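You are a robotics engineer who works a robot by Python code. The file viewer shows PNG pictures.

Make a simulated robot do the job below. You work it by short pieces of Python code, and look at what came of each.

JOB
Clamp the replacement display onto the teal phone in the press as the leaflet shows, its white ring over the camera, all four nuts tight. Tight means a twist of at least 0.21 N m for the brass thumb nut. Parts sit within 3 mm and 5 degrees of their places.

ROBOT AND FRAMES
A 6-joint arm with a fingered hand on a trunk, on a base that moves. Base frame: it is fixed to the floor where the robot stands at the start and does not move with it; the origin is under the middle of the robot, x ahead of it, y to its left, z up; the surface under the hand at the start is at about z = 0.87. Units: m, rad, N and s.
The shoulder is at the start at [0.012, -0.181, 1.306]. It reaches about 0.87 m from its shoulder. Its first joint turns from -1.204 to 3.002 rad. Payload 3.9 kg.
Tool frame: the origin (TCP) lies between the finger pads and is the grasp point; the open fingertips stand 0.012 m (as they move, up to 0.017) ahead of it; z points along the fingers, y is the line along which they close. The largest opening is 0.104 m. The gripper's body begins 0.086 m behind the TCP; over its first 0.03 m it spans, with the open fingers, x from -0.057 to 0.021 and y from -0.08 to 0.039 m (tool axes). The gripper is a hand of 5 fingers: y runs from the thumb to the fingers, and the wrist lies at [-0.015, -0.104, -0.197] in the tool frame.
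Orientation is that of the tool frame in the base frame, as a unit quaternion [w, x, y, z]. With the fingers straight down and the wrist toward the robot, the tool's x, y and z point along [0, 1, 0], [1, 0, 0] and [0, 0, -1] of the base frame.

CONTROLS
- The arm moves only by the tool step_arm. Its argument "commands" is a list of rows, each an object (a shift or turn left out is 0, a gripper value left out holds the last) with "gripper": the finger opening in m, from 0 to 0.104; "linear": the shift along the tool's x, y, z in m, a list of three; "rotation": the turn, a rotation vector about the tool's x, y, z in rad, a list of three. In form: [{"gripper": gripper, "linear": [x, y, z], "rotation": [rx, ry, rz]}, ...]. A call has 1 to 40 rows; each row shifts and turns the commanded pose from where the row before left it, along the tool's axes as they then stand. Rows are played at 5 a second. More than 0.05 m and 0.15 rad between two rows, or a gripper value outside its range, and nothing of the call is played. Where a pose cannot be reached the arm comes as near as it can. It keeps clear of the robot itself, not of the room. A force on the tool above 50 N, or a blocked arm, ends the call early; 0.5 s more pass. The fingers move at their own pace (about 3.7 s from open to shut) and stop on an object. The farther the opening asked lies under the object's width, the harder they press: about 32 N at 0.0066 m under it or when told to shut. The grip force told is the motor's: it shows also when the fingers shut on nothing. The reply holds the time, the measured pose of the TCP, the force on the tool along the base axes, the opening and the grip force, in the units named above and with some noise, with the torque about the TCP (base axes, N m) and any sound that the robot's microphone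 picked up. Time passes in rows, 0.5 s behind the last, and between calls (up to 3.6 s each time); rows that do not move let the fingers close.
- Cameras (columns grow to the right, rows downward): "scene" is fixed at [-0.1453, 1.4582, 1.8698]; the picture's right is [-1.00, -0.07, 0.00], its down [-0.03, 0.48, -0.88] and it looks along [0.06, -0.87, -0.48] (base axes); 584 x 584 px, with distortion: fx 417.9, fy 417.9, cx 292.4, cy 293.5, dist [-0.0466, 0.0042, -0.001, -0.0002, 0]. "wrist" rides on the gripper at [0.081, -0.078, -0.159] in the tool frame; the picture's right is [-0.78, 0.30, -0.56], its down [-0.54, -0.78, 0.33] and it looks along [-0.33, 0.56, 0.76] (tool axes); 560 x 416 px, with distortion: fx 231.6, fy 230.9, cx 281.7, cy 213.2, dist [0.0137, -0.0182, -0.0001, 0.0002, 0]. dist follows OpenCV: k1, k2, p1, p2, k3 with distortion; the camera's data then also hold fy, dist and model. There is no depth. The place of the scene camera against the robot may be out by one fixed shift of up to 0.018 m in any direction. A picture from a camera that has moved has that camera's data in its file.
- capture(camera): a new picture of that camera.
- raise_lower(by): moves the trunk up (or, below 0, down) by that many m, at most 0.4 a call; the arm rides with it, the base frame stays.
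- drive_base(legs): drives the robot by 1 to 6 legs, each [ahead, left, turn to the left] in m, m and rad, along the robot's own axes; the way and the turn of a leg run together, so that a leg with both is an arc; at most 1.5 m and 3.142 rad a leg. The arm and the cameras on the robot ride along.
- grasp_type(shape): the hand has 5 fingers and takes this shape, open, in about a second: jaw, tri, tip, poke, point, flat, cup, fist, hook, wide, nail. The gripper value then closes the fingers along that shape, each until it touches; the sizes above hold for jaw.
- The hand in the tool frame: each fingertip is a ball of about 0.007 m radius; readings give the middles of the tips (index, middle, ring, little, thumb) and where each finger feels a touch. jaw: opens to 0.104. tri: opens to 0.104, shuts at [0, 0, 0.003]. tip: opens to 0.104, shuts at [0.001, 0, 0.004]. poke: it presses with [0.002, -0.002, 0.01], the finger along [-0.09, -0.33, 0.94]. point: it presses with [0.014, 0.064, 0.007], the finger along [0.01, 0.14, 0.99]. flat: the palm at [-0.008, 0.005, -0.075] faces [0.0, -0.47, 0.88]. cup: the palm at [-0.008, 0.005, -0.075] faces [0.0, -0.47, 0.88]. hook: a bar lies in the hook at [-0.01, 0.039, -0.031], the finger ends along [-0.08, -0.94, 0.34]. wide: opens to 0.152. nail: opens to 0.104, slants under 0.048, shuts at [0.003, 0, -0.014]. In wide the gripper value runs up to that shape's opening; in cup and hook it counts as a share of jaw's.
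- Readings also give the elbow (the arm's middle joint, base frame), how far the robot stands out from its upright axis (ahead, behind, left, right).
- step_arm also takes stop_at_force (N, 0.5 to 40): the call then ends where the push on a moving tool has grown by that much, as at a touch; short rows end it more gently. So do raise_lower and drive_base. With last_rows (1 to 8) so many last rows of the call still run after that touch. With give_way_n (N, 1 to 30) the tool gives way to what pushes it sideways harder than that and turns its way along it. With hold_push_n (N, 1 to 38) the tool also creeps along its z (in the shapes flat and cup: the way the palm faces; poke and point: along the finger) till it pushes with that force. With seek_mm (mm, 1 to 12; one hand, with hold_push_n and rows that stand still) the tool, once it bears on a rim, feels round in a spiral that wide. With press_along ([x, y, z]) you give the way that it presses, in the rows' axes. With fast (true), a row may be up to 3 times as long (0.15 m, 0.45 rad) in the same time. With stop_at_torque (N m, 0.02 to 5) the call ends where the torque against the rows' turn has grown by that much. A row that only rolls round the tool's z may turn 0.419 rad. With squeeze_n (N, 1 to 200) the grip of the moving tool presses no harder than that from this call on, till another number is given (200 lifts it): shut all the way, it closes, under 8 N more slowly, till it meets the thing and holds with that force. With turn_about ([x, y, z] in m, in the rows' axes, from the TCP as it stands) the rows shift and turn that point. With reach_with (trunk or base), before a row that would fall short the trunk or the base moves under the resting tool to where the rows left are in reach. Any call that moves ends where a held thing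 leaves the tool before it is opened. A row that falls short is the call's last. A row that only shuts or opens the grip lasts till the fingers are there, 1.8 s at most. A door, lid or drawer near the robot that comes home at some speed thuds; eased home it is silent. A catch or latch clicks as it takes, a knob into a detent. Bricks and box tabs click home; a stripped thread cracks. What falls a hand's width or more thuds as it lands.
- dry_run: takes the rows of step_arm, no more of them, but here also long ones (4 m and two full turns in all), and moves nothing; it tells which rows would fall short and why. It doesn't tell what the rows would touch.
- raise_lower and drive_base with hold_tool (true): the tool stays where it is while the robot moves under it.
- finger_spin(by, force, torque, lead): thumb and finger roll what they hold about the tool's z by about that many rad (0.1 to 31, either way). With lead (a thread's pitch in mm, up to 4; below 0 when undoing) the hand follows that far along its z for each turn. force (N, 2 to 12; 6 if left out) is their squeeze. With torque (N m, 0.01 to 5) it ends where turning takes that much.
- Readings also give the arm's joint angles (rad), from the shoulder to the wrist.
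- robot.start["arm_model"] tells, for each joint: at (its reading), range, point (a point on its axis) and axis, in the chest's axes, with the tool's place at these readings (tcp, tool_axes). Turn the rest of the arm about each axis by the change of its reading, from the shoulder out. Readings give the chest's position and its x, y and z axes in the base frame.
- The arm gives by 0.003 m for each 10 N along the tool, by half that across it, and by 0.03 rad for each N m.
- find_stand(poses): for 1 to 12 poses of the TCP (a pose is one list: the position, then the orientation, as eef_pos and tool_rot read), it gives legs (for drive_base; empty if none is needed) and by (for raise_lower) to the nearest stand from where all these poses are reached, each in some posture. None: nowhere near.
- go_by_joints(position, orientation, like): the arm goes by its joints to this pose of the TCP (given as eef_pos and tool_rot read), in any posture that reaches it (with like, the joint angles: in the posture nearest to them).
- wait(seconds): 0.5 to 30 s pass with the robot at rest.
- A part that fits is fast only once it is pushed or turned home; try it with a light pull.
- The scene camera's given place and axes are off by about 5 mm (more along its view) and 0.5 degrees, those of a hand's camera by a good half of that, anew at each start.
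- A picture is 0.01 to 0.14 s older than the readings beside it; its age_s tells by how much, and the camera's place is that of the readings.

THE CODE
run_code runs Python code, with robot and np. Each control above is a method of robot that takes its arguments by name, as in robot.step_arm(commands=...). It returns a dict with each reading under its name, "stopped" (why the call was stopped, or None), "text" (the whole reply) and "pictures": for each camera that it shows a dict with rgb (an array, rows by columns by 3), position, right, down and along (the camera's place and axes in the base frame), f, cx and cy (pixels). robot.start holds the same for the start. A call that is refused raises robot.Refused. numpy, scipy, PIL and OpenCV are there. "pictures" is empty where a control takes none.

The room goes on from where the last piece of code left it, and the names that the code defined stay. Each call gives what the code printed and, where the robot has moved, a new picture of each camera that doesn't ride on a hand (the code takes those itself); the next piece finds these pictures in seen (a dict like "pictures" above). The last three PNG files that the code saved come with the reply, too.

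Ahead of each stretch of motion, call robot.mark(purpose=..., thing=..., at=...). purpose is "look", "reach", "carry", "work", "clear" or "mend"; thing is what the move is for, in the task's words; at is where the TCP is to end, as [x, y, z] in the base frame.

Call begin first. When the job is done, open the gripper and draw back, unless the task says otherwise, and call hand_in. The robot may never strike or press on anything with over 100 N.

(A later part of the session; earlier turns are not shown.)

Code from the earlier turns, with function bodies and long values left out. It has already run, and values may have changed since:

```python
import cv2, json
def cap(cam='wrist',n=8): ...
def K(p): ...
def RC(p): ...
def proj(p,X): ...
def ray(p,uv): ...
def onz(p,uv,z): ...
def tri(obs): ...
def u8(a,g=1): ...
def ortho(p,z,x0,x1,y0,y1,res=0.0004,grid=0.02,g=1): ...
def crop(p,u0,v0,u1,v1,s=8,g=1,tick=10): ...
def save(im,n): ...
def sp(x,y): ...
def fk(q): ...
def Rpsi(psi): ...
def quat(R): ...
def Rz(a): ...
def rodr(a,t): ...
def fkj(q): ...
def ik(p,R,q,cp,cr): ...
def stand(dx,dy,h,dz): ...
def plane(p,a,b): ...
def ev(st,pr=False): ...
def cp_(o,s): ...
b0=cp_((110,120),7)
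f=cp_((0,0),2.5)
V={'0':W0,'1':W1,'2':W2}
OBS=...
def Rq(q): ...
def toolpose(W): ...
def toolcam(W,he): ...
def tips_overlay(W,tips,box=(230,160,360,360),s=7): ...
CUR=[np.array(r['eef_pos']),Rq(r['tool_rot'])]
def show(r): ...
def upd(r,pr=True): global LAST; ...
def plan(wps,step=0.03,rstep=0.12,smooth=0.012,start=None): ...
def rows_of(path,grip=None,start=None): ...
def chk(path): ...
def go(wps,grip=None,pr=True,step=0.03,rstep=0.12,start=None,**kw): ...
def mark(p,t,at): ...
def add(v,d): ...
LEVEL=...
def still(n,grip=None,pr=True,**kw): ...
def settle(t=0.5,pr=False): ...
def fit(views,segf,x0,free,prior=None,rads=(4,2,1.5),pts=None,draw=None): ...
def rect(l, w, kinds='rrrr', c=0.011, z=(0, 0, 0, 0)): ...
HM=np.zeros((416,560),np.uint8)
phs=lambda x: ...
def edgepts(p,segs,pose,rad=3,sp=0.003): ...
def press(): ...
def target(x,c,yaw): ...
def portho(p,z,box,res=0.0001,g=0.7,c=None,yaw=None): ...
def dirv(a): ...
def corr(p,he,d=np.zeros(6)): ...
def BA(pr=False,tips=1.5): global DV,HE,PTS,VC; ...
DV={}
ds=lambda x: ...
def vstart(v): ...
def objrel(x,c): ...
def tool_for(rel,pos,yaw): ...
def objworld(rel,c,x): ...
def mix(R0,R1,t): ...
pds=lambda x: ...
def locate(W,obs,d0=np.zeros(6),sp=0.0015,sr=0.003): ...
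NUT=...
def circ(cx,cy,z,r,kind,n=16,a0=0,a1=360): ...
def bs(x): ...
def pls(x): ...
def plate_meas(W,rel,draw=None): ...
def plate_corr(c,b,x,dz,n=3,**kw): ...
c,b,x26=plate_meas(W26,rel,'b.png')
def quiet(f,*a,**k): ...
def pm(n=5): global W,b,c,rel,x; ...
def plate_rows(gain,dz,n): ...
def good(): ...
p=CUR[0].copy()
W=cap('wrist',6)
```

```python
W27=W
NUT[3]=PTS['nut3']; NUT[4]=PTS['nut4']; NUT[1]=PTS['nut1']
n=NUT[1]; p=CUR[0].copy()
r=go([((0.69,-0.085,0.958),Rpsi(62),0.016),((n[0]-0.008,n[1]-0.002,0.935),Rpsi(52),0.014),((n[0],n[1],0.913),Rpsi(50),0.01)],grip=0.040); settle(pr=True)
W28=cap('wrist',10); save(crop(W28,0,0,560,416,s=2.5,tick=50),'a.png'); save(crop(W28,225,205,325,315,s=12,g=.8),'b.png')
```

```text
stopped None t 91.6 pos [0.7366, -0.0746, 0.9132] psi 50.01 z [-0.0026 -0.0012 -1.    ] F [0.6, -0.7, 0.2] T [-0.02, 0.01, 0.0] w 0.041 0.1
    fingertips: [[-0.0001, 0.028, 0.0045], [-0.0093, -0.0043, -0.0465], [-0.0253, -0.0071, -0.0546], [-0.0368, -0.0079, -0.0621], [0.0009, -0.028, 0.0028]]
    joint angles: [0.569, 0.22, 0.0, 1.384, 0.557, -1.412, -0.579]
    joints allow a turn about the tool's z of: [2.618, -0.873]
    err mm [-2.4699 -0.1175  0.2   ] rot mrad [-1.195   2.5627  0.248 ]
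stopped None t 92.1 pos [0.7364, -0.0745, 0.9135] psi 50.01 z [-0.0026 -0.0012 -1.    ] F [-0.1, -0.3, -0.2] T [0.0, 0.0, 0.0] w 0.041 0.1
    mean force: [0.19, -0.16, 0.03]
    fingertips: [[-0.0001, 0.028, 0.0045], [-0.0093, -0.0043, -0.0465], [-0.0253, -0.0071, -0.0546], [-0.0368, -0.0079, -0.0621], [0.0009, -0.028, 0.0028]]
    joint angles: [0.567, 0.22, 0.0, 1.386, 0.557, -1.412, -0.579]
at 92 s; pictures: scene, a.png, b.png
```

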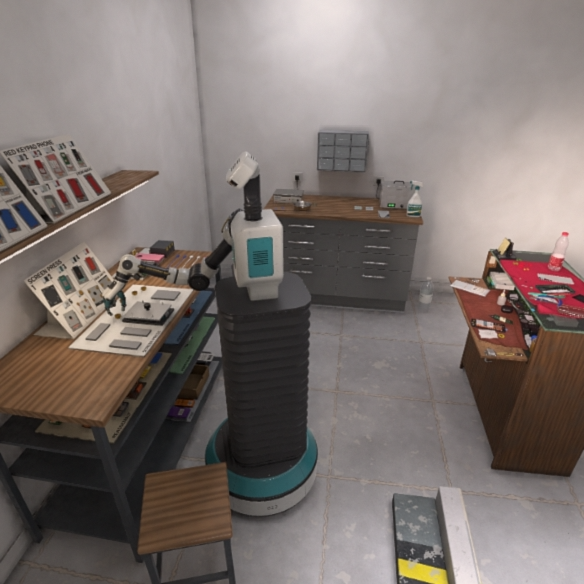

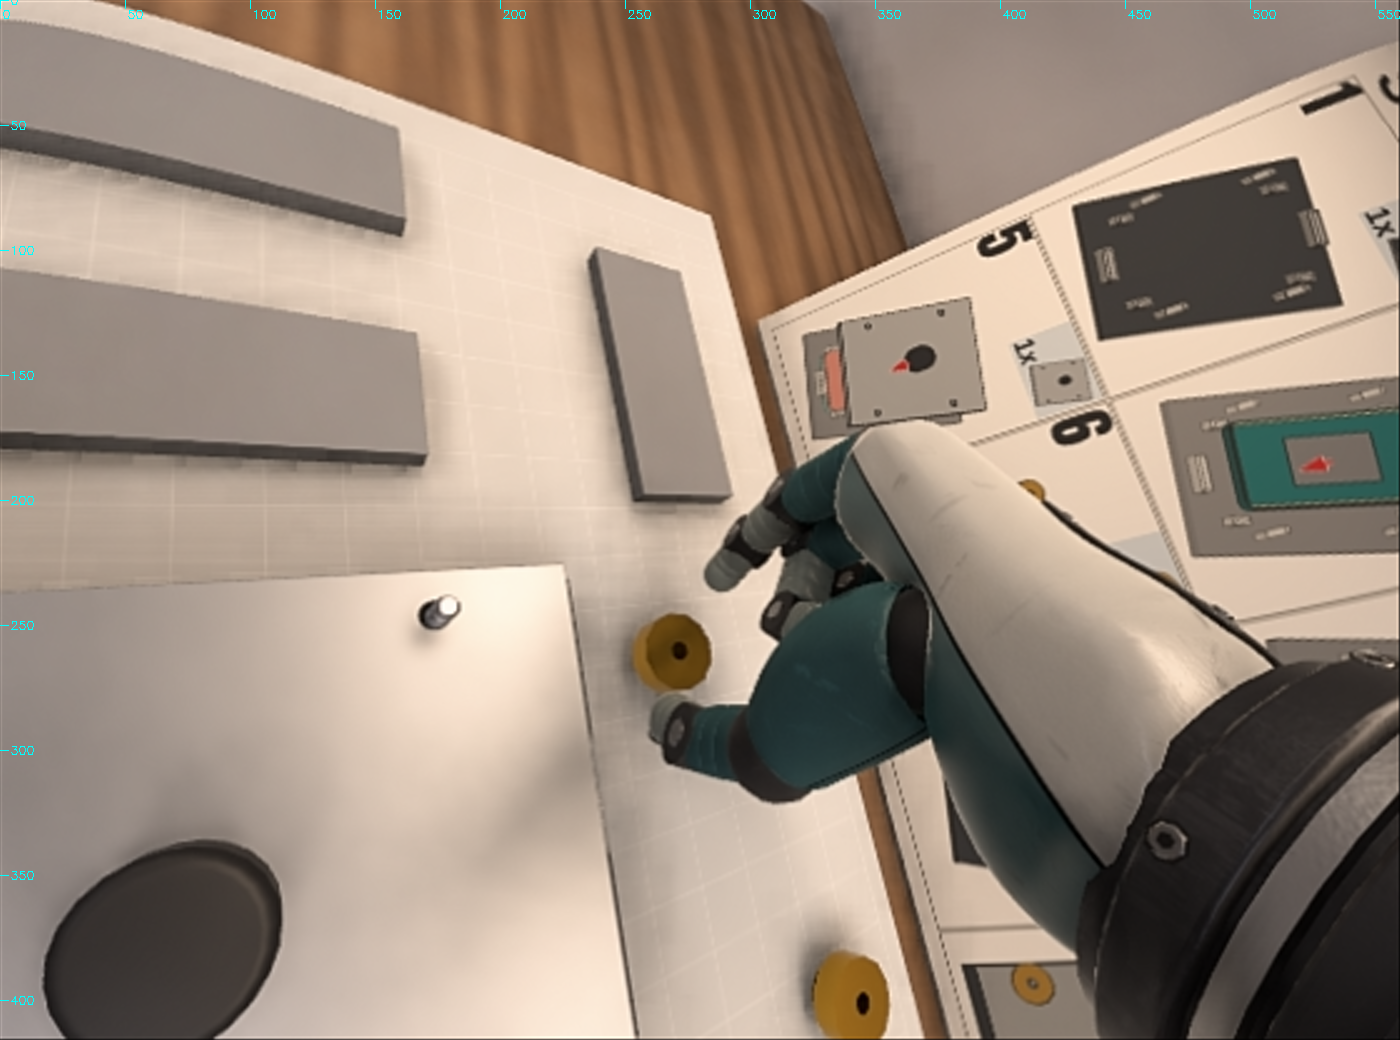

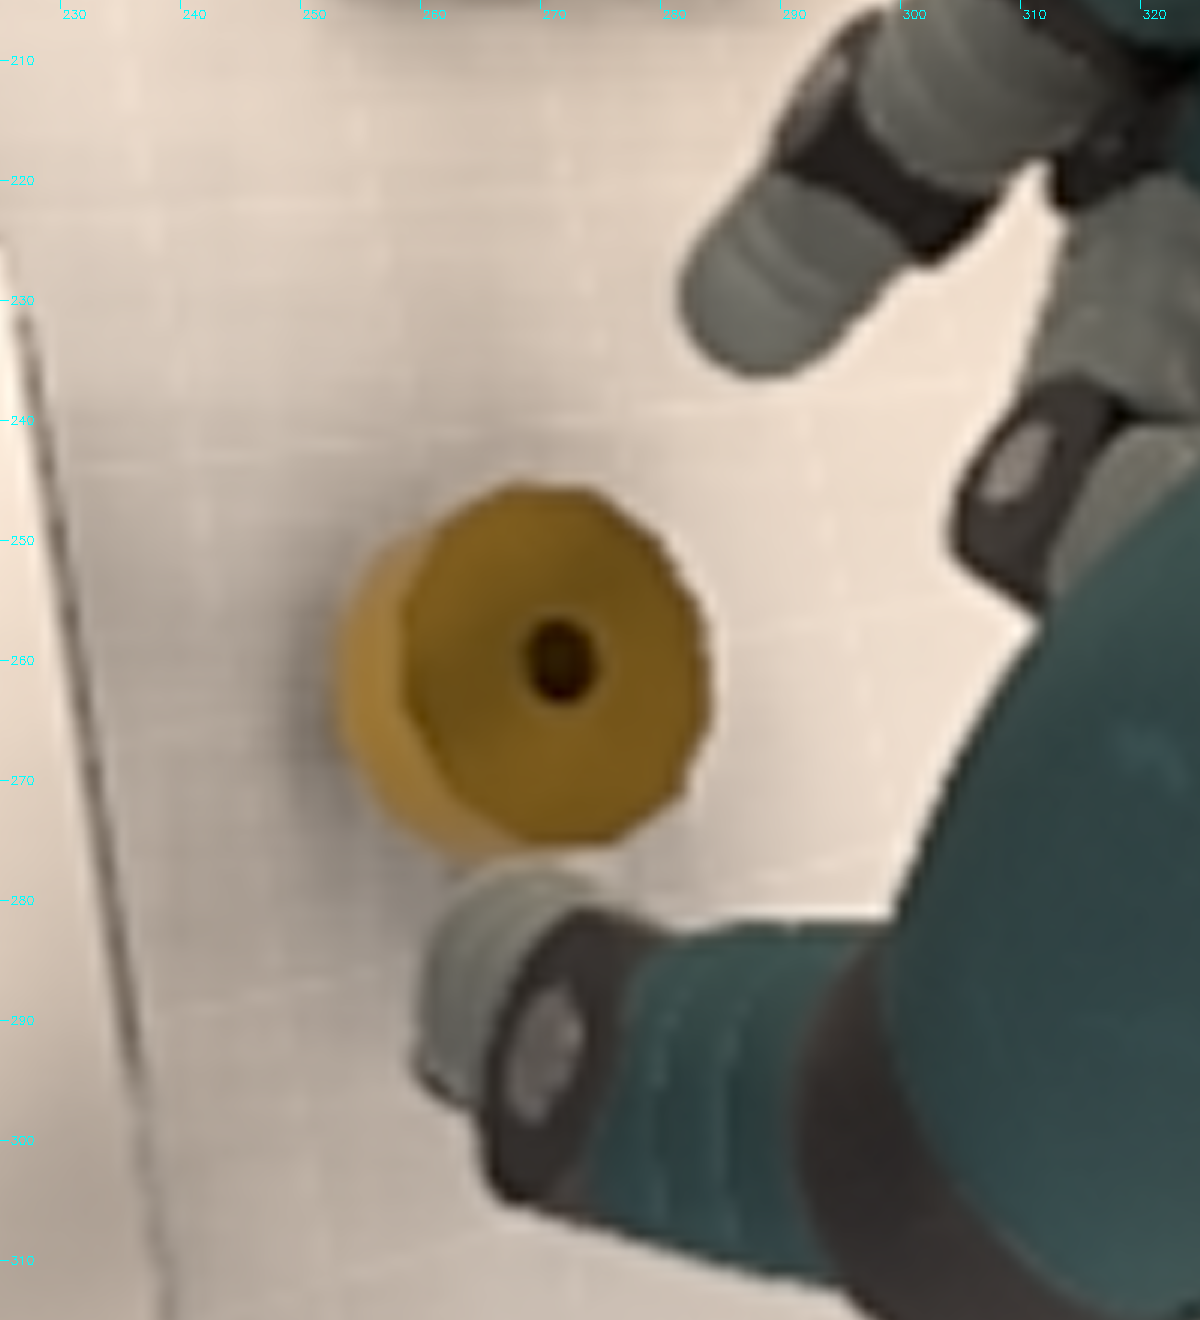

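```python
def hole(W,uv,rad=9):
    u,v=np.round(uv).astype(int); im=W['rgb'][...,0].astype(np.float32); g=cv2.GaussianBlur(im,(0,0),1.3); 
    Y,X=np.mgrid[:416,:560]
    brass=cv2.GaussianBlur(((W['rgb'][...,0]-W['rgb'][...,2])/(W['rgb'][...,0]+10)>0.5).astype(np.float32),(0,0),4)>0.7
    m=((X-u)**2+(Y-v)**2<rad**2)&brass; i=np.where(m,g,1e9).argmin(); v,u=divmod(i,560); cc=np.array([u,v],float)
    for _ in range(3):
        d=np.hypot(X-cc[0],Y-cc[1]); ring=(d>5)&(d<7); A=np.c_[X[ring],Y[ring],np.ones(ring.sum())]; k=np.linalg.lstsq(A,im[ring],rcond=None)[0]
        w=np.clip((0.85-im/np.maximum(k[0]*X+k[1]*Y+k[2],1))/0.35,0,1)*(d<5); cc=np.array([(w*X).sum(),(w*Y).sum()])/w.sum()
    return cc
V['28']=W28
add('28',{'nut1':hole(W28,(272,260)),'nut2':hole(W28,f(863,1002)),'sFL':f(448,606),'matFL':f(710,214),'leafBL':f(757,319)}); add('0',{'nut2':b0(1189,309)})
print(OBS['nut1']['28'],OBS['nut2']['28'])
BA(); c=VC['28']; PC,PA=press()
for k in ['nut1','nut2','nut3','nut4','sFL','sFR','sNL','sNR']: print(k,PTS[k])
print(c['tp'],c['tR'][:,2],CUR[0])
save(np.hstack([portho(cc_,PTS['nut1'][2],(-0.03,0.03,-0.03,0.03),res=0.0001,c=PTS['nut1'],yaw=0) for cc_ in (c,VC['8'])]),'a.png')
save(crop(W28,160,228,200,260,s=25),'b.png')
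```

```text
[271.6549 260.0996] [345.0238 401.2033]
HE [-3.5822 -0.5307  0.6496  4.3951  0.8801 -0.7722] sd [0.8411 0.781  0.9364 2.5286 2.1569 2.7673] cost 106.2079060090563
17 [1.74 0.81 0.57 4.38 1.7  1.56]
21 [ 1.27 -0.42  1.39  1.05  0.65  0.36]
28 [ 0.94  1.    0.81  1.13  1.16 -1.17]
{'nut1': 0.13, 'sFL': 0.1, 'matFL': 0.1, 'leafBL': 0.12, 'nut2': 0.04}
press [ 0.6068 -0.1011  0.9237] (np.float64(-4.529685346183031), np.float64(-4.376655795939172)) [ 0.6064 -0.1008  0.8891]
nut1 [ 0.7392 -0.0744  0.8936]
nut2 [ 0.7749 -0.208   0.8935]
nut3 [ 0.7489 -0.2927  0.8935]
nut4 [ 0.7221 -0.3419  0.8935]
sFL [ 0.6589 -0.0508  0.9237]
sFR [ 0.6506 -0.159   0.9237]
sNL [ 0.563  -0.0432  0.9238]
sNR [ 0.5547 -0.1514  0.9237]
[ 0.7377 -0.0729  0.9127] [-0.004   0.0014 -1.    ] [ 0.7364 -0.0745  0.9135]
at 92 s; pictures: a.png, b.png
```

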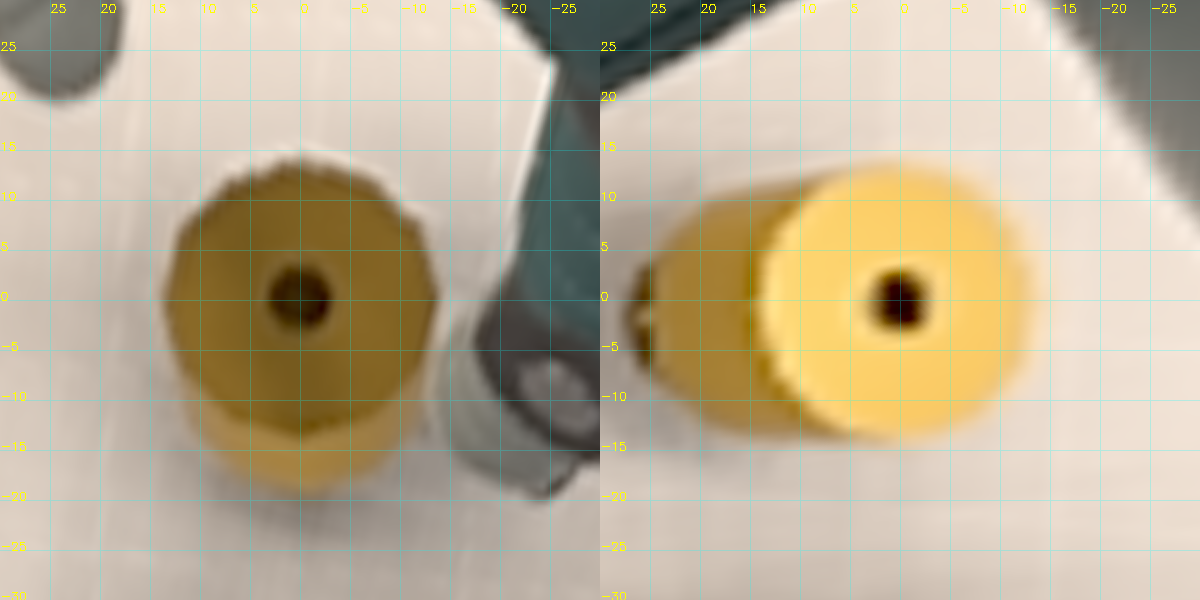

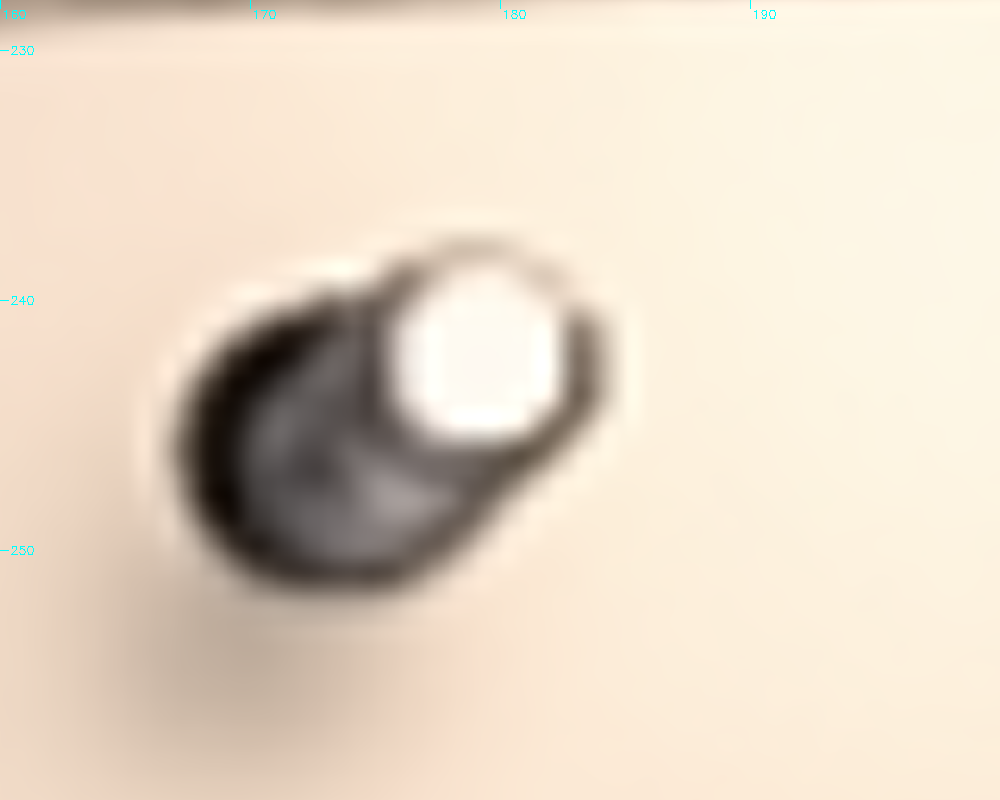

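```python
def nut_grab(n,c,psi):
    mark('reach','brass thumb nut',[n[0],n[1],0.892])
    r=go([((n[0],n[1],0.904),Rpsi(psi),0.005),((n[0],n[1],0.8915),None,0.005)],start=[c['tp'],c['tR']],stop_at_force=4)
    W=cap('wrist',6); cc=corr(W,HE,c['d']); u=hole(W,proj(cc,n)[0]); X=cc['tR'].T@(onz(cc,u,n[2])[0]-cc['tp']); print('nut in tool',X*1000,u)
    return r,X
c=VC['28']; c['d']=DV['28']
r,X=nut_grab(PTS['nut1'],c,50)
if not r['stopped'] and abs(X[0])<0.0015 and -0.004<X[2]<0.001:
    r=still(2,grip=0.015,squeeze_n=9)
W29=cap('wrist',8); save(crop(W29,225,205,325,315,s=10,g=.8),'b.png'); print(hole(W29,(283,255)))
```

```text
stopped None t 93.7 pos [0.7378, -0.0762, 0.8931] psi 50.01 z [ 0.0056 -0.0021 -1.    ] F [0.4, -0.2, 0.5] T [0.03, 0.0, 0.02] w 0.041 0.1
    fingertips: [[-0.0001, 0.028, 0.0045], [-0.0093, -0.0043, -0.0465], [-0.0253, -0.0071, -0.0546], [-0.0368, -0.0079, -0.0621], [0.0009, -0.028, 0.0028]]
    joint angles: [0.552, 0.216, 0.0, 1.339, 0.56, -1.351, -0.611]
    joints allow a turn about the tool's z of: [2.443, -0.873]
    err mm [-1.4174 -1.7584  1.6   ] rot mrad [-2.0515 -5.6365  0.248 ]
nut in tool [-1.0667  0.8867 -1.8411] [284.1354 254.0012]
stopped None t 95.1 pos [0.7379, -0.076, 0.8932] psi 50.01 z [ 0.0056 -0.0021 -1.    ] F [0.2, 0.1, -0.1] T [0.02, 0.02, 0.0] w 0.0234 8.8
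    mean force: [0.16, -0.09, -0.01]
    fingertips: [[-0.0003, 0.0186, 0.005], [-0.0093, -0.0041, -0.0538], [-0.0243, -0.0073, -0.0624], [-0.0359, -0.0087, -0.0673], [-0.0002, -0.019, 0.0034]]
    touch: [[-0.001, 0.0136, 0.0026], -, -, -, [0.0001, -0.0119, 0.0031]]
    joint angles: [0.552, 0.216, 0.0, 1.339, 0.559, -1.351, -0.611]
    joints allow a turn about the tool's z of: [2.443, -0.873]
[284.6107 253.5526]
at 95 s; pictures: scene, b.png
```

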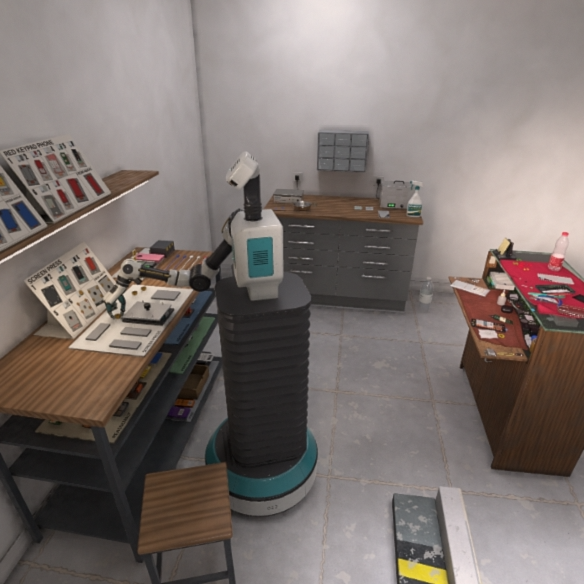

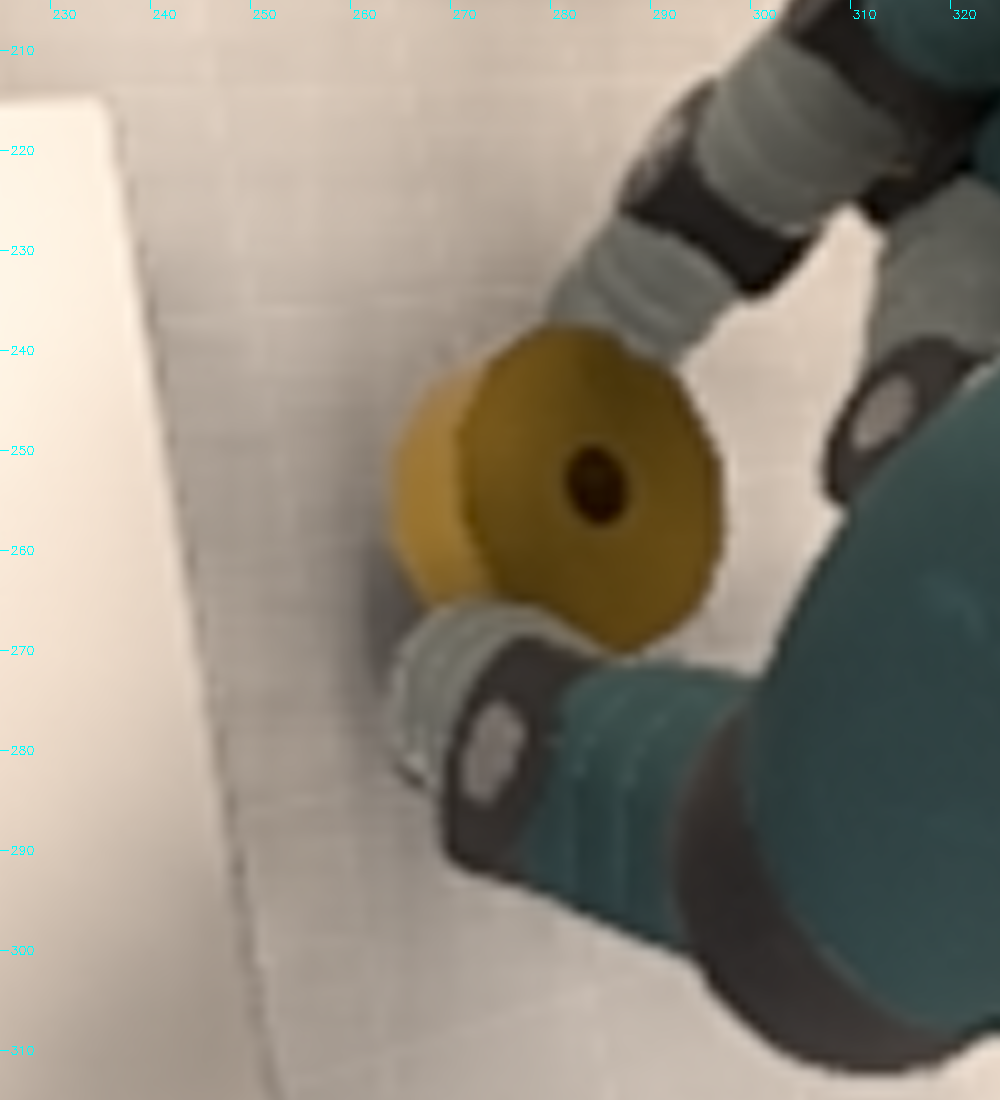

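```python
s=PTS['sFL']; p=CUR[0].copy()
mark('carry','brass thumb nut',[s[0],s[1],0.935])
t=s[:2]-[0.002,0.001]
r=go([(p+[0,0,0.012],None,0.008),(p+[-0.006,0.002,0.042],None,0.016),(p+[-0.03,0.009,0.06],None,0.02),((t[0]+0.008,t[1]-0.002,0.954),Rpsi(50),0.02),((*t,0.947),None,0.008)]); settle(pr=True)
W30=cap('wrist',10); save(crop(W30,60,130,340,416,s=5,g=.8),'a.png'); save(crop(W30,225,205,325,315,s=10,g=.8),'b.png'); print(hole(W30,(283,255)))
```

```text
stopped None t 97.5 pos [0.658, -0.0513, 0.9467] psi 49.87 z [ 0.0012 -0.0026 -1.    ] F [0.4, -0.3, -0.9] T [0.05, -0.01, 0.02] w 0.0234 8.7
    fingertips: [[-0.0003, 0.0186, 0.005], [-0.0091, -0.002, -0.059], [-0.0247, -0.0052, -0.0661], [-0.0377, -0.0056, -0.0711], [-0.0002, -0.019, 0.0034]]
    touch: [[-0.0002, 0.0146, 0.0034], -, -, -, [0.0004, -0.0126, 0.0018]]
    joint angles: [0.379, 0.157, 0.0, 1.805, 0.482, -1.597, -0.431]
    joints allow a turn about the tool's z of: [0.873, -1.047]
    err mm [ 1.0844  0.4734 -0.3   ] rot mrad [-2.5642 -1.1957 -2.316 ]
stopped None t 98.0 pos [0.6579, -0.0511, 0.9466] psi 49.87 z [ 0.0005 -0.0044 -1.    ] F [1.4, -0.4, -1.1] T [0.0, -0.01, 0.01] w 0.0234 8.7
    mean force: [-0.5, -0.44, -0.68]
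    fingertips: [[-0.0003, 0.0186, 0.005], [-0.0091, -0.002, -0.059], [-0.0247, -0.0052, -0.0661], [-0.0377, -0.0056, -0.0711], [-0.0002, -0.019, 0.0034]]
    touch: [[-0.0005, 0.0143, 0.0028], -, -, -, [0.0002, -0.0123, 0.0029]]
    joint angles: [0.379, 0.157, 0.0, 1.805, 0.483, -1.597, -0.431]
[284.362  252.8689]
at 98 s; pictures: scene, a.png, b.png
```

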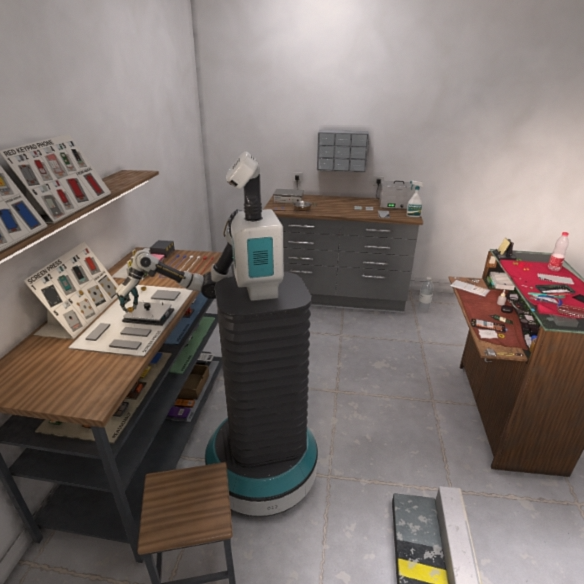

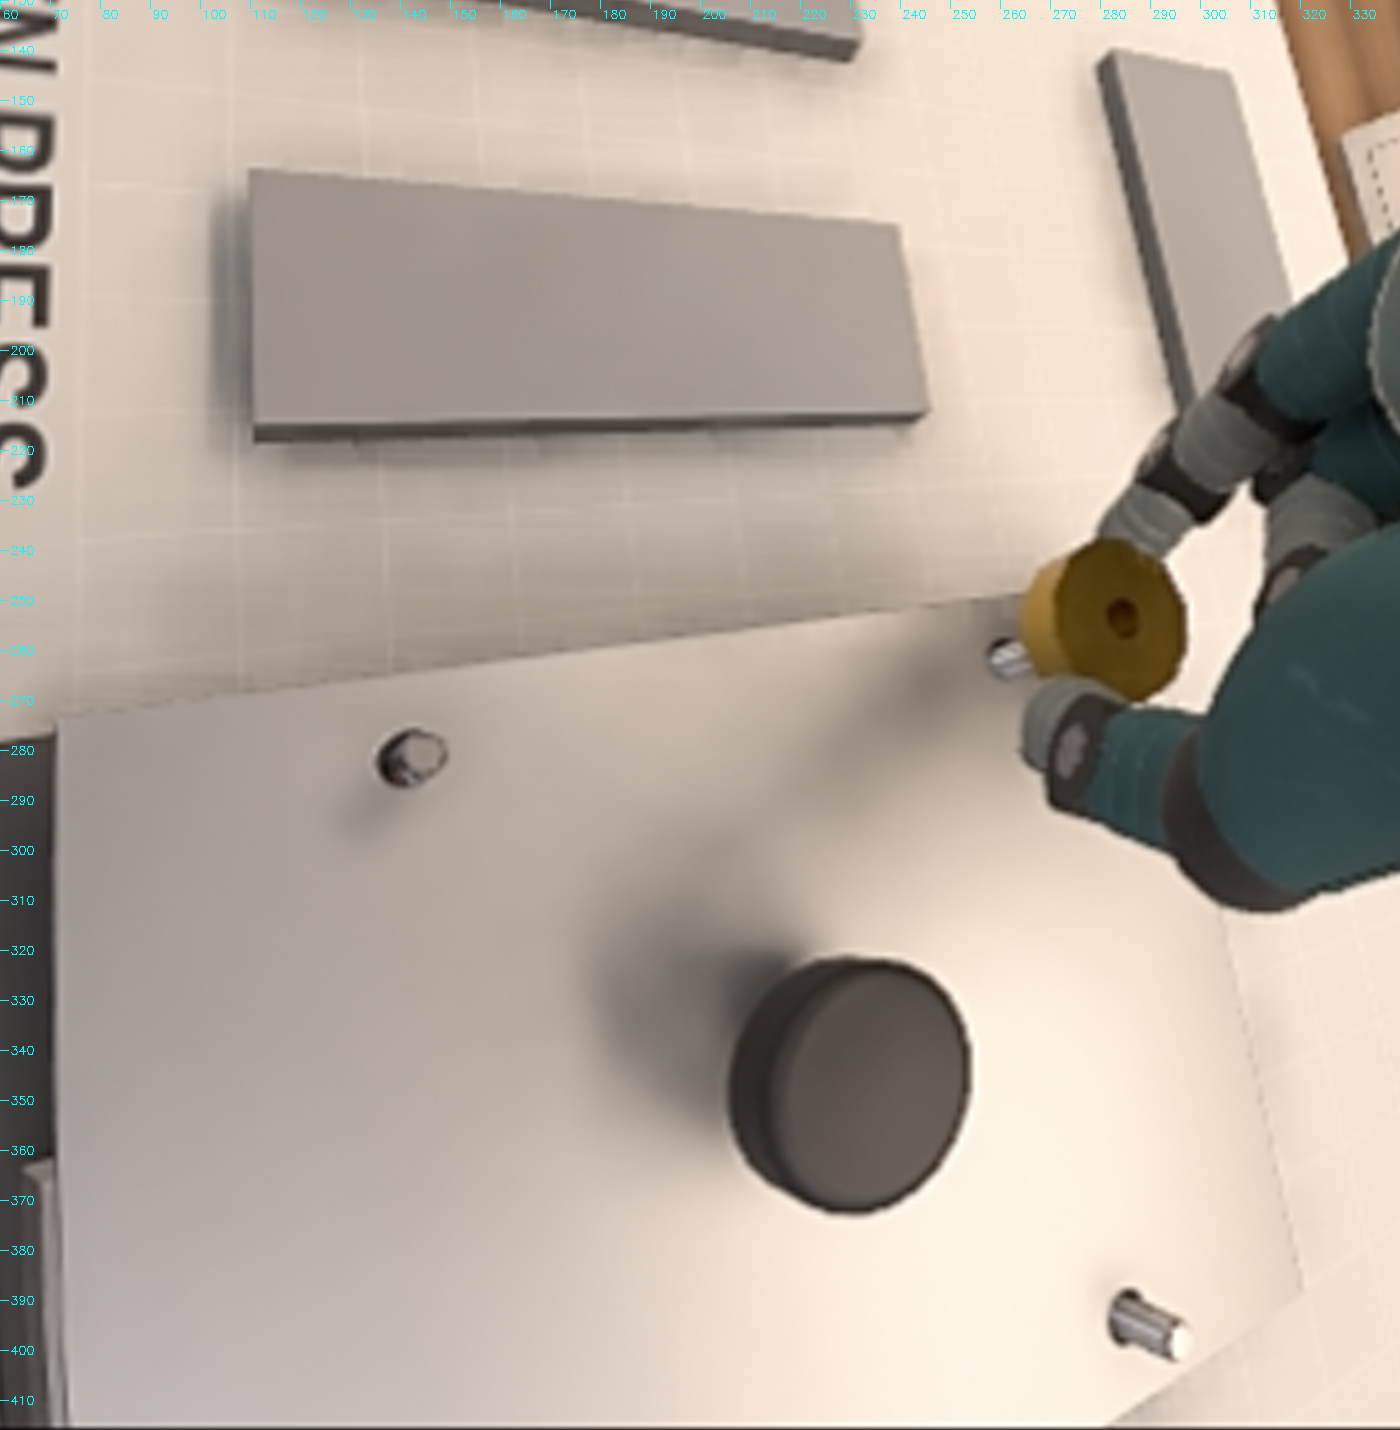

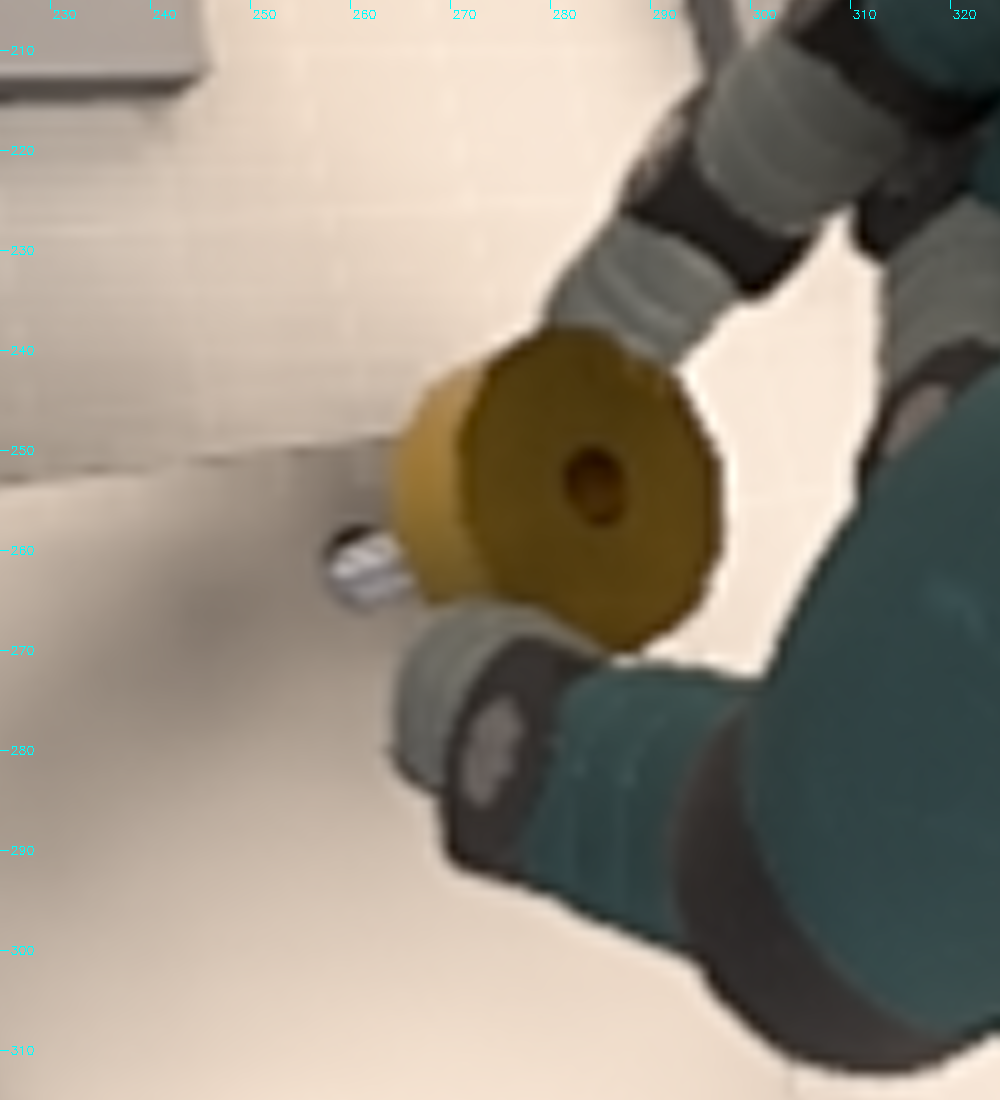

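```python
def track(c,k,ref,half=7,srch=6):
    X=PTS[k]; u=proj(c,X)[0]
    if not(half+srch<u[0]<559-half-srch and half+srch<u[1]<415-half-srch) or HM2[int(u[1]),int(u[0])]: return None,0
    S=4; g=np.arange(-half*S,half*S+1)/S; G=np.stack(np.meshgrid(u[0]+g,u[1]+g),-1)
    Xw=onz(c,G.reshape(-1,2),X[2]); uv=(proj(VC[ref],Xw)+(OBS[k][ref]-proj(VC[ref],X)[0])).reshape(G.shape).astype(np.float32)
    T=cv2.remap(VC[ref]['rgb'].astype(np.float32),uv[...,0],uv[...,1],cv2.INTER_CUBIC)
    g2=np.arange(-(half+srch)*S,(half+srch)*S+1)/S; G2=np.stack(np.meshgrid(u[0]+g2,u[1]+g2),-1).astype(np.float32)
    I=cv2.remap(c['rgb'].astype(np.float32),G2[...,0],G2[...,1],cv2.INTER_CUBIC)
    m=cv2.matchTemplate(I,T,cv2.TM_CCOEFF_NORMED); j,i=np.unravel_index(m.argmax(),m.shape)
    return u+np.array([i,j])/S-srch,float(m.max())
HM2=cv2.dilate(HM,np.ones((13,13),np.uint8))
def autoloc(W,names,d0=np.zeros(6),extra=None,thr=0.9):
    c=corr(W,HE,d0); obs=dict(extra or {})
    for k in names:
        if k in obs: continue
        dv=lambda cc:(cc['position']-PTS[k])/np.linalg.norm(cc['position']-PTS[k])
        refs=sorted([v for v in OBS[k] if v in VC],key=lambda v:-dv(VC[v])@dv(c))[:3]
        best=max([track(c,k,v) for v in refs],key=lambda t:t[1])
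        if best[1]>thr: obs[k]=best[0]
    print(list(obs)); c=locate(W,obs,d0); c['obs']=obs; return c
a30=cp_((60,130),5); a27=cp_((110,130),5); V['27']=W27; V['30']=W30
add('30',{'sNL':a30(428,750),'sFR':a30(1182,1341),'leafBL':a30(1340,137),'rFL':a30(898,225),'rFR':a30(932,410),'rNL':a30(249,168),'rNR':a30(254,424),'dNL':a30(1115,48)})
add('28',{'rFL':f(417,333),'rFR':f(427,455),'dNL':f(596,247),'sFL':(179.1,242.0)})
add('27',{'rNL':a27(585,35),'rNR':a27(515,157),'rFL':a27(936,267),'bNL':a27(318,226),'sNR':a27(297,879),'nut2':a27(1166,1361),'sNL':a27(553,322)})
LEVEL.append(['rNL','rNR','rFL','rFR','dNL'])
BA(); c30=VC['30']; c30['d']=DV['30']
STATIC=['rNL','rNR','rFL','rFR','dNL','matFL','matNL','leafBL']
c29=autoloc(W29,STATIC+['sFL','nut2'],DV['28'])
NT=c29['tR'].T@(onz(c29,hole(W29,(284,254)),PTS['nut1'][2])[0]-c29['tp']); print('nut in tool',NT*1000)
nb=c30['tp']+c30['tR']@(NT+c29['tR'].T@[0,0,-0.0153]); print('nut bottom - stud',(nb-PTS['sFL'])*1000,c30['tR']@c29['tR'].T@[0,0,1],c30['tp'],CUR[0])
print('hole',onz(c30,(261.3,261.7),0.9115),PTS['sFL'])
```

```text
HE [-3.3813 -0.1662  0.9457  3.9164  1.3539 -1.0956] sd [0.812  0.7631 0.9075 2.4832 2.0865 2.7335] cost 130.17130689998362
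28 [ 0.55  0.85  1.26  1.35  2.24 -0.49]
27 [1.6  0.06 0.12 3.82 1.11 2.86]
30 [-0.35  0.16  0.75  4.09 -0.44  1.51]
{'sNL': 0.07, 'sFR': 0.11, 'leafBL': 0.51, 'rFL': 0.2, 'rFR': 0.39, 'rNL': 0.15, 'rNR': 0.22, 'dNL': 0.23}
['rFL', 'rFR', 'dNL', 'matFL', 'leafBL', 'sFL']
loc [ 0.45  1.2   0.51  2.64  3.47 -1.18] [-0.03  0.27  0.07 -0.37  0.03 -0.12  0.03 -0.17 -0.11  0.36 -0.02  0.06]
nut in tool [-1.4629  1.2471 -1.9813]
nut bottom - stud [1.5104 0.7485 7.7577] [ 0.0048 -0.0018  1.    ] [ 0.6584 -0.0503  0.9449] [ 0.6579 -0.0511  0.9466]
hole [[ 0.6578 -0.0504  0.9115]] [ 0.6588 -0.051   0.9238]
at 98 s; pictures: none, as the robot has not moved
```

```python
NB=NT+c29['tR'].T@[0,0,-0.0153]
def nut_off(c,s):
    d=c['tp']+c['tR']@NB-s; print('nut bottom - stud',np.round(d*1000,2)); return d
def shift(c,d,step=0.003,pr=False,**kw): return go([(c['tp']+np.array(d),None,step)],start=[c['tp'],c['tR']],pr=pr,**kw)
s=PTS['sFL']; d=nut_off(c30,s); LM=STATIC+['sNL','sFR','sNR']
r=shift(c30,-d+[0,0,0.002],stop_at_force=3); print(r['stopped'])
c=autoloc(cap('wrist',8),LM,c30['d']); d=nut_off(c,s)
if not r['stopped'] and np.linalg.norm(d[:2])<0.002:
    r=go([(c['tp']+[-d[0],-d[1],-0.001],None,0.002),(c['tp']+[-d[0],-d[1],-0.013],None,0.0015)],start=[c['tp'],c['tR']],stop_at_force=3.5); settle(pr=True)
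    W=cap('wrist',8); c=autoloc(W,LM,c['d']); d=nut_off(c,s); save(crop(W,225,205,325,315,s=10,g=.8),'b.png')
```

```text
nut bottom - stud [1.51 0.75 7.76]
None
['rNL', 'rNR', 'rFL', 'rFR', 'dNL', 'matFL', 'matNL', 'leafBL', 'sNL', 'sFR']
loc [-0.34  1.24  0.68  4.48  1.49  0.84] [ 0.19 -0.14 -0.5  -0.03  0.27  0.09 -0.19  0.41 -0.23  0.06  0.04  0.35 -0.03 -0.02  0.35 -0.37  0.03  0.06  0.08 -0.23]
nut bottom - stud [-0.39 -0.11  2.22]
stopped None t 101.1 pos [0.6562, -0.0519, 0.9297] psi 49.87 z [ 0.0024 -0.0051 -1.    ] F [-0.3, -0.6, 1.5] T [0.03, 0.02, 0.01] w 0.0231 8.7
    fingertips: [[0.0001, 0.0181, 0.003], [-0.0091, -0.002, -0.059], [-0.0253, -0.0042, -0.0651], [-0.0377, -0.0056, -0.0711], [-0.0002, -0.019, 0.0034]]
    touch: [[0.0002, 0.0134, 0.0028], -, -, -, [-0.0002, -0.0135, 0.003]]
    joint angles: [0.354, 0.152, 0.0, 1.782, 0.476, -1.553, -0.452]
    joints allow a turn about the tool's z of: [0.873, -1.047]
    err mm [-0.7469 -0.8767  3.37  ] rot mrad [-9.6663 -5.5576 -3.65  ]
stopped None t 101.6 pos [0.6562, -0.0519, 0.9296] psi 49.87 z [ 0.0012 -0.0026 -1.    ] F [-0.5, -0.7, 3.5] T [0.01, -0.04, -0.01] w 0.0231 8.8
    mean force: [-0.13, -1.2, 2.51]
    fingertips: [[0.0001, 0.0181, 0.003], [-0.0091, -0.002, -0.059], [-0.0253, -0.0042, -0.0651], [-0.0377, -0.0056, -0.0711], [-0.0007, -0.0186, 0.0034]]
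    touch: [[-0.0005, 0.0135, 0.0031], -, -, -, [0.0004, -0.0121, 0.0025]]
    joint angles: [0.354, 0.152, 0.0, 1.782, 0.476, -1.552, -0.452]
['rNL', 'rNR', 'rFL', 'rFR', 'dNL', 'matFL', 'matNL', 'leafBL']
loc [ 0.15  0.2   0.84  6.67  0.49 -1.  ] [ 0.5   0.05 -0.2  -0.03  0.05 -0.14 -0.13  0.29 -0.2  -0.02  0.06  0.33 -0.05 -0.06  0.14 -0.5 ]
nut bottom - stud [-0.54  0.42 -9.39]
at 102 s; pictures: scene, b.png
```

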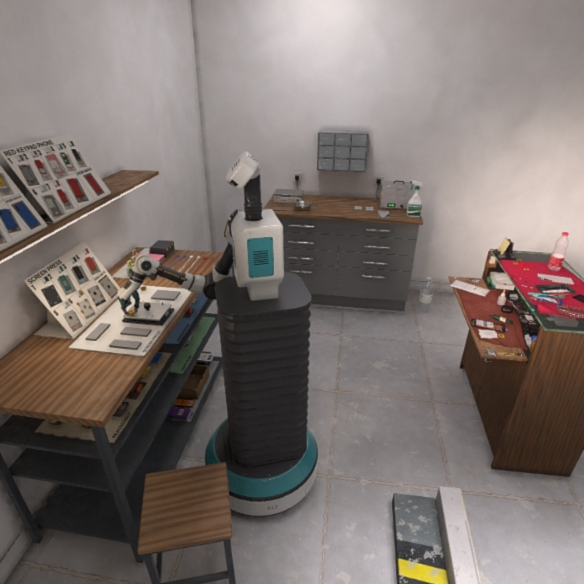

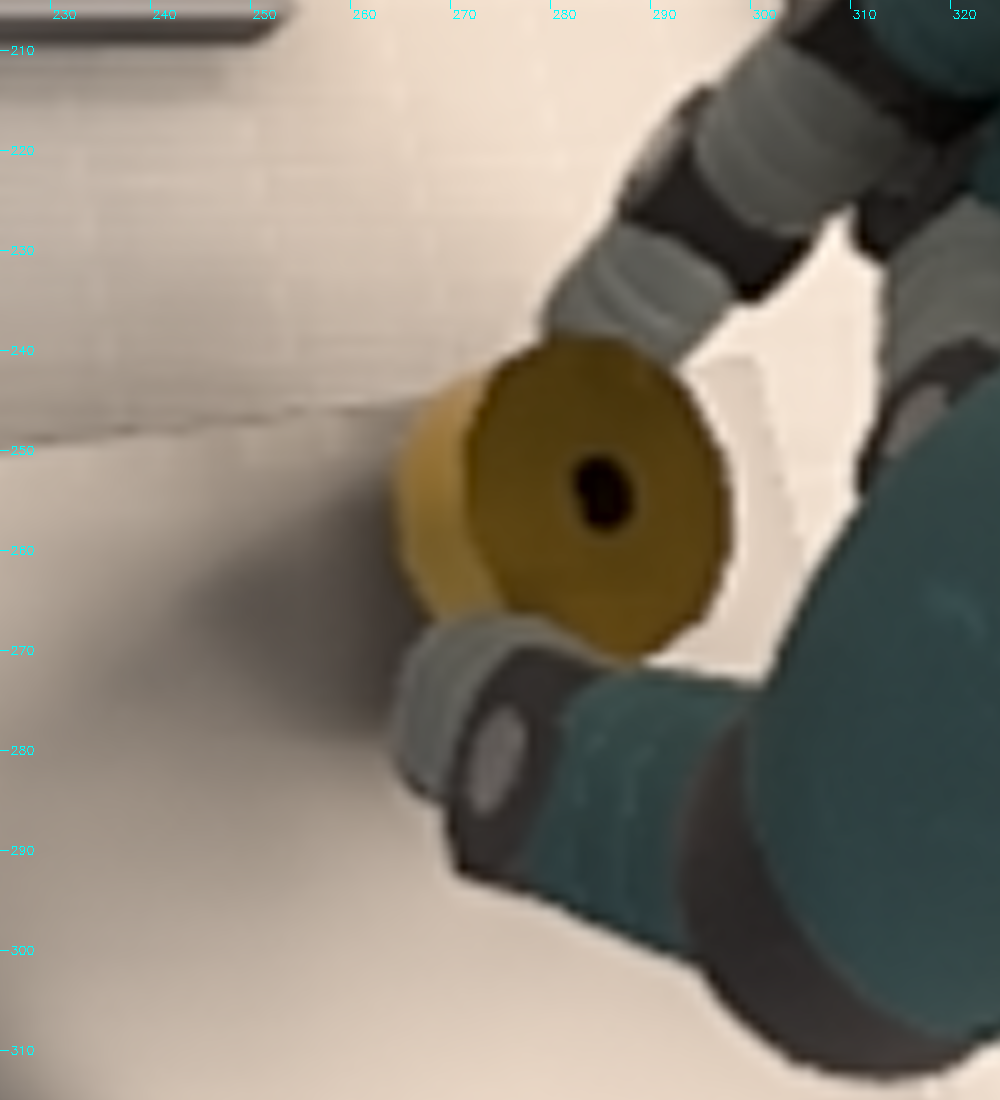

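```python
def nut_top(W,c,s):
    u=hole(W,proj(c,s+[0,0,0.005])[0]); zs=np.linspace(0.92,0.94,201); U=proj(c,np.c_[np.full(201,s[0]),np.full(201,s[1]),zs]); e=np.linalg.norm(U-u,axis=1)
    print('nut top z %.4f'%zs[e.argmin()],'res',round(e.min(),2),'tcp',c['tp'],'stud in tool',np.round(c['tR'].T@(s-c['tp'])*1000,1)); return zs[e.argmin()]
Wa=W; ca=c; nut_top(W,c,s)
mark('work','brass thumb nut',CUR[0]+[0,0,-0.003])
r=upd(robot.finger_spin(by=22,force=6,torque=0.05,lead=1.0))
W=cap('wrist',8); c=autoloc(W,LM,c['d']); nut_top(W,c,s); save(crop(W,225,205,325,315,s=10,g=.8),'b.png')
```

```text
nut top z 0.9296 res 0.49 tcp [ 0.6564 -0.0506  0.9277] stud in tool [-2.1  1.3  3.9]
stopped the twist at the wrist rose to the torque asked for t 159.2 pos [0.6573, -0.0505, 0.9249] psi 49.87 z [ 0.0005 -0.0044 -1.    ] F [-0.7, 0.3, 0.3] T [0.0, -0.03, -0.01] w 0.0314 0.1
    fingertips: [[0.0, 0.0221, 0.0037], [-0.008, -0.0029, -0.0524], [-0.025, -0.005, -0.0587], [-0.0369, -0.0071, -0.0651], [-0.0006, -0.0229, 0.0025]]
    joint angles: [0.351, 0.15, 0.0, 1.773, 0.475, -1.543, -0.457]
    fingers rolled: 20.49
    strokes: 29
    stopped: the twist at the wrist rose to the torque asked for
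['rNL', 'rNR', 'rFL', 'rFR', 'dNL', 'matFL', 'matNL', 'leafBL', 'sNL']
loc [ 0.41  0.33  0.71  4.08  1.73 -0.22] [ 0.05 -0.02 -0.27 -0.13  0.08 -0.15 -0.24  0.45 -0.23  0.02  0.39  0.47 -0.1   0.09  0.09 -0.41  0.29 -0.05]
nut top z 0.9263 res 0.41 tcp [ 0.657  -0.0503  0.9235] stud in tool [-1.8  0.6 -0.3]
at 159 s; pictures: scene, b.png
```

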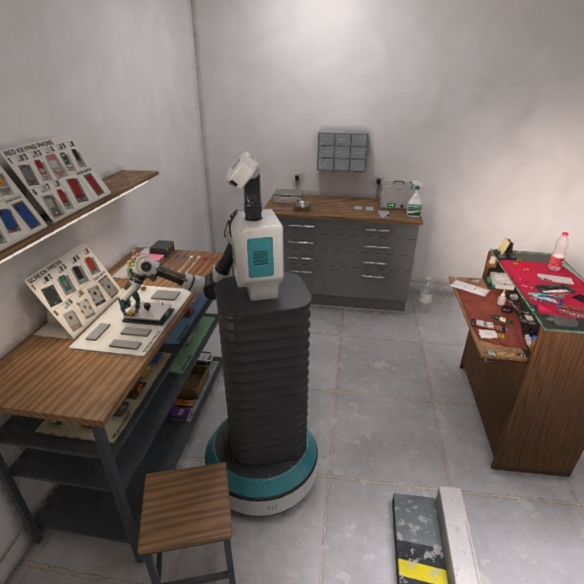

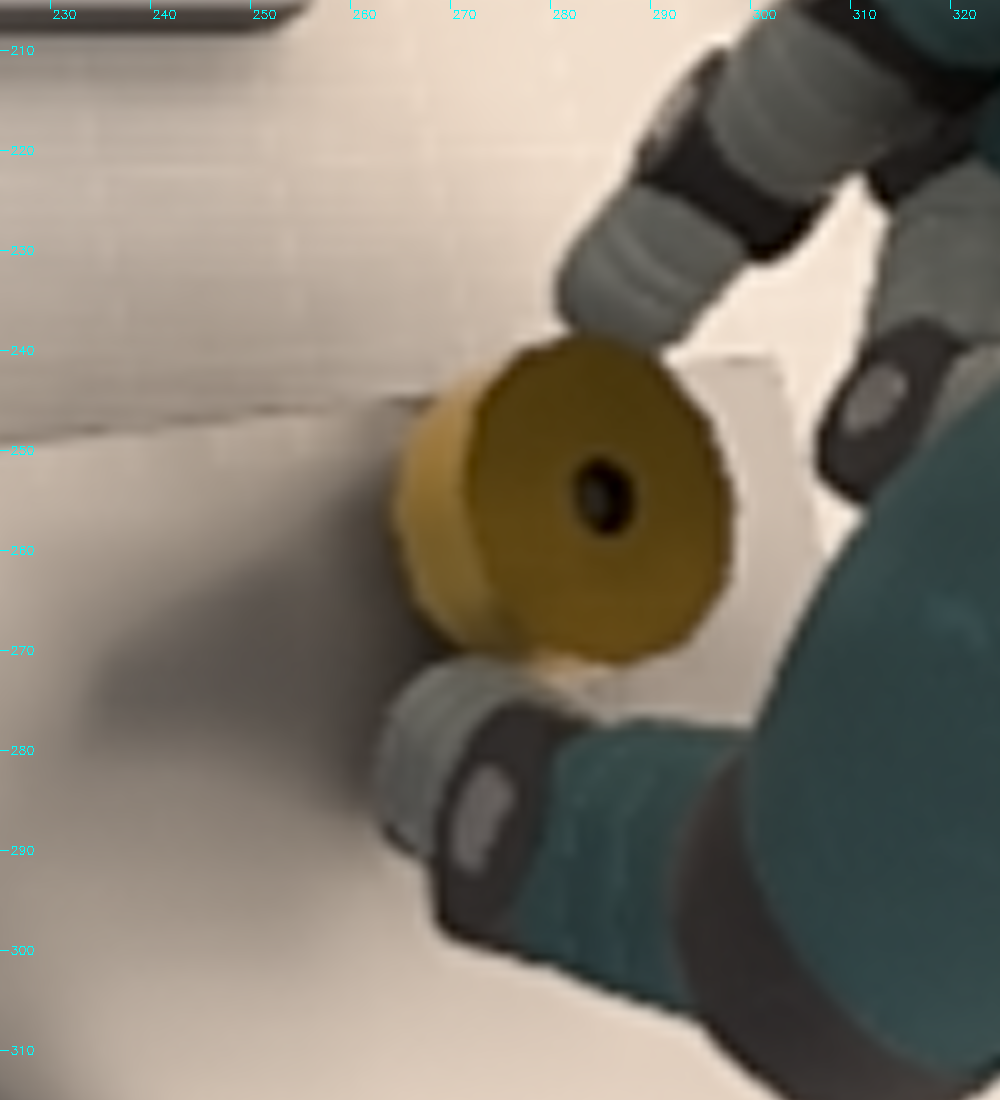

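```python
save(np.hstack([portho(cc_,0.9114,(-0.1,0.1,-0.08,0.08),res=0.0002) for cc_ in (ca,c)]),'a.png')
ks=lambda x: circ(0,0,0,0.0148,'-',n=16,a0=-110,a1=50)
for cc_ in (c30,ca,c): fit([cc_],ks,[PC[0],PC[1],0.9394,0,0,0],[0,1],rads=(3,1))
```

```text
fit [ 0.6053 -0.1006  0.9394] deg [0. 0. 0.] [] sd [0.08 0.05] med 0.051 [22]
fit [ 0.605  -0.1004  0.9394] deg [0. 0. 0.] [] sd [0.07 0.04] med 0.028 [21]
fit [ 0.6054 -0.1005  0.9394] deg [0. 0. 0.] [] sd [0.07 0.04] med 0.046 [23]
at 159 s; pictures: a.png
```

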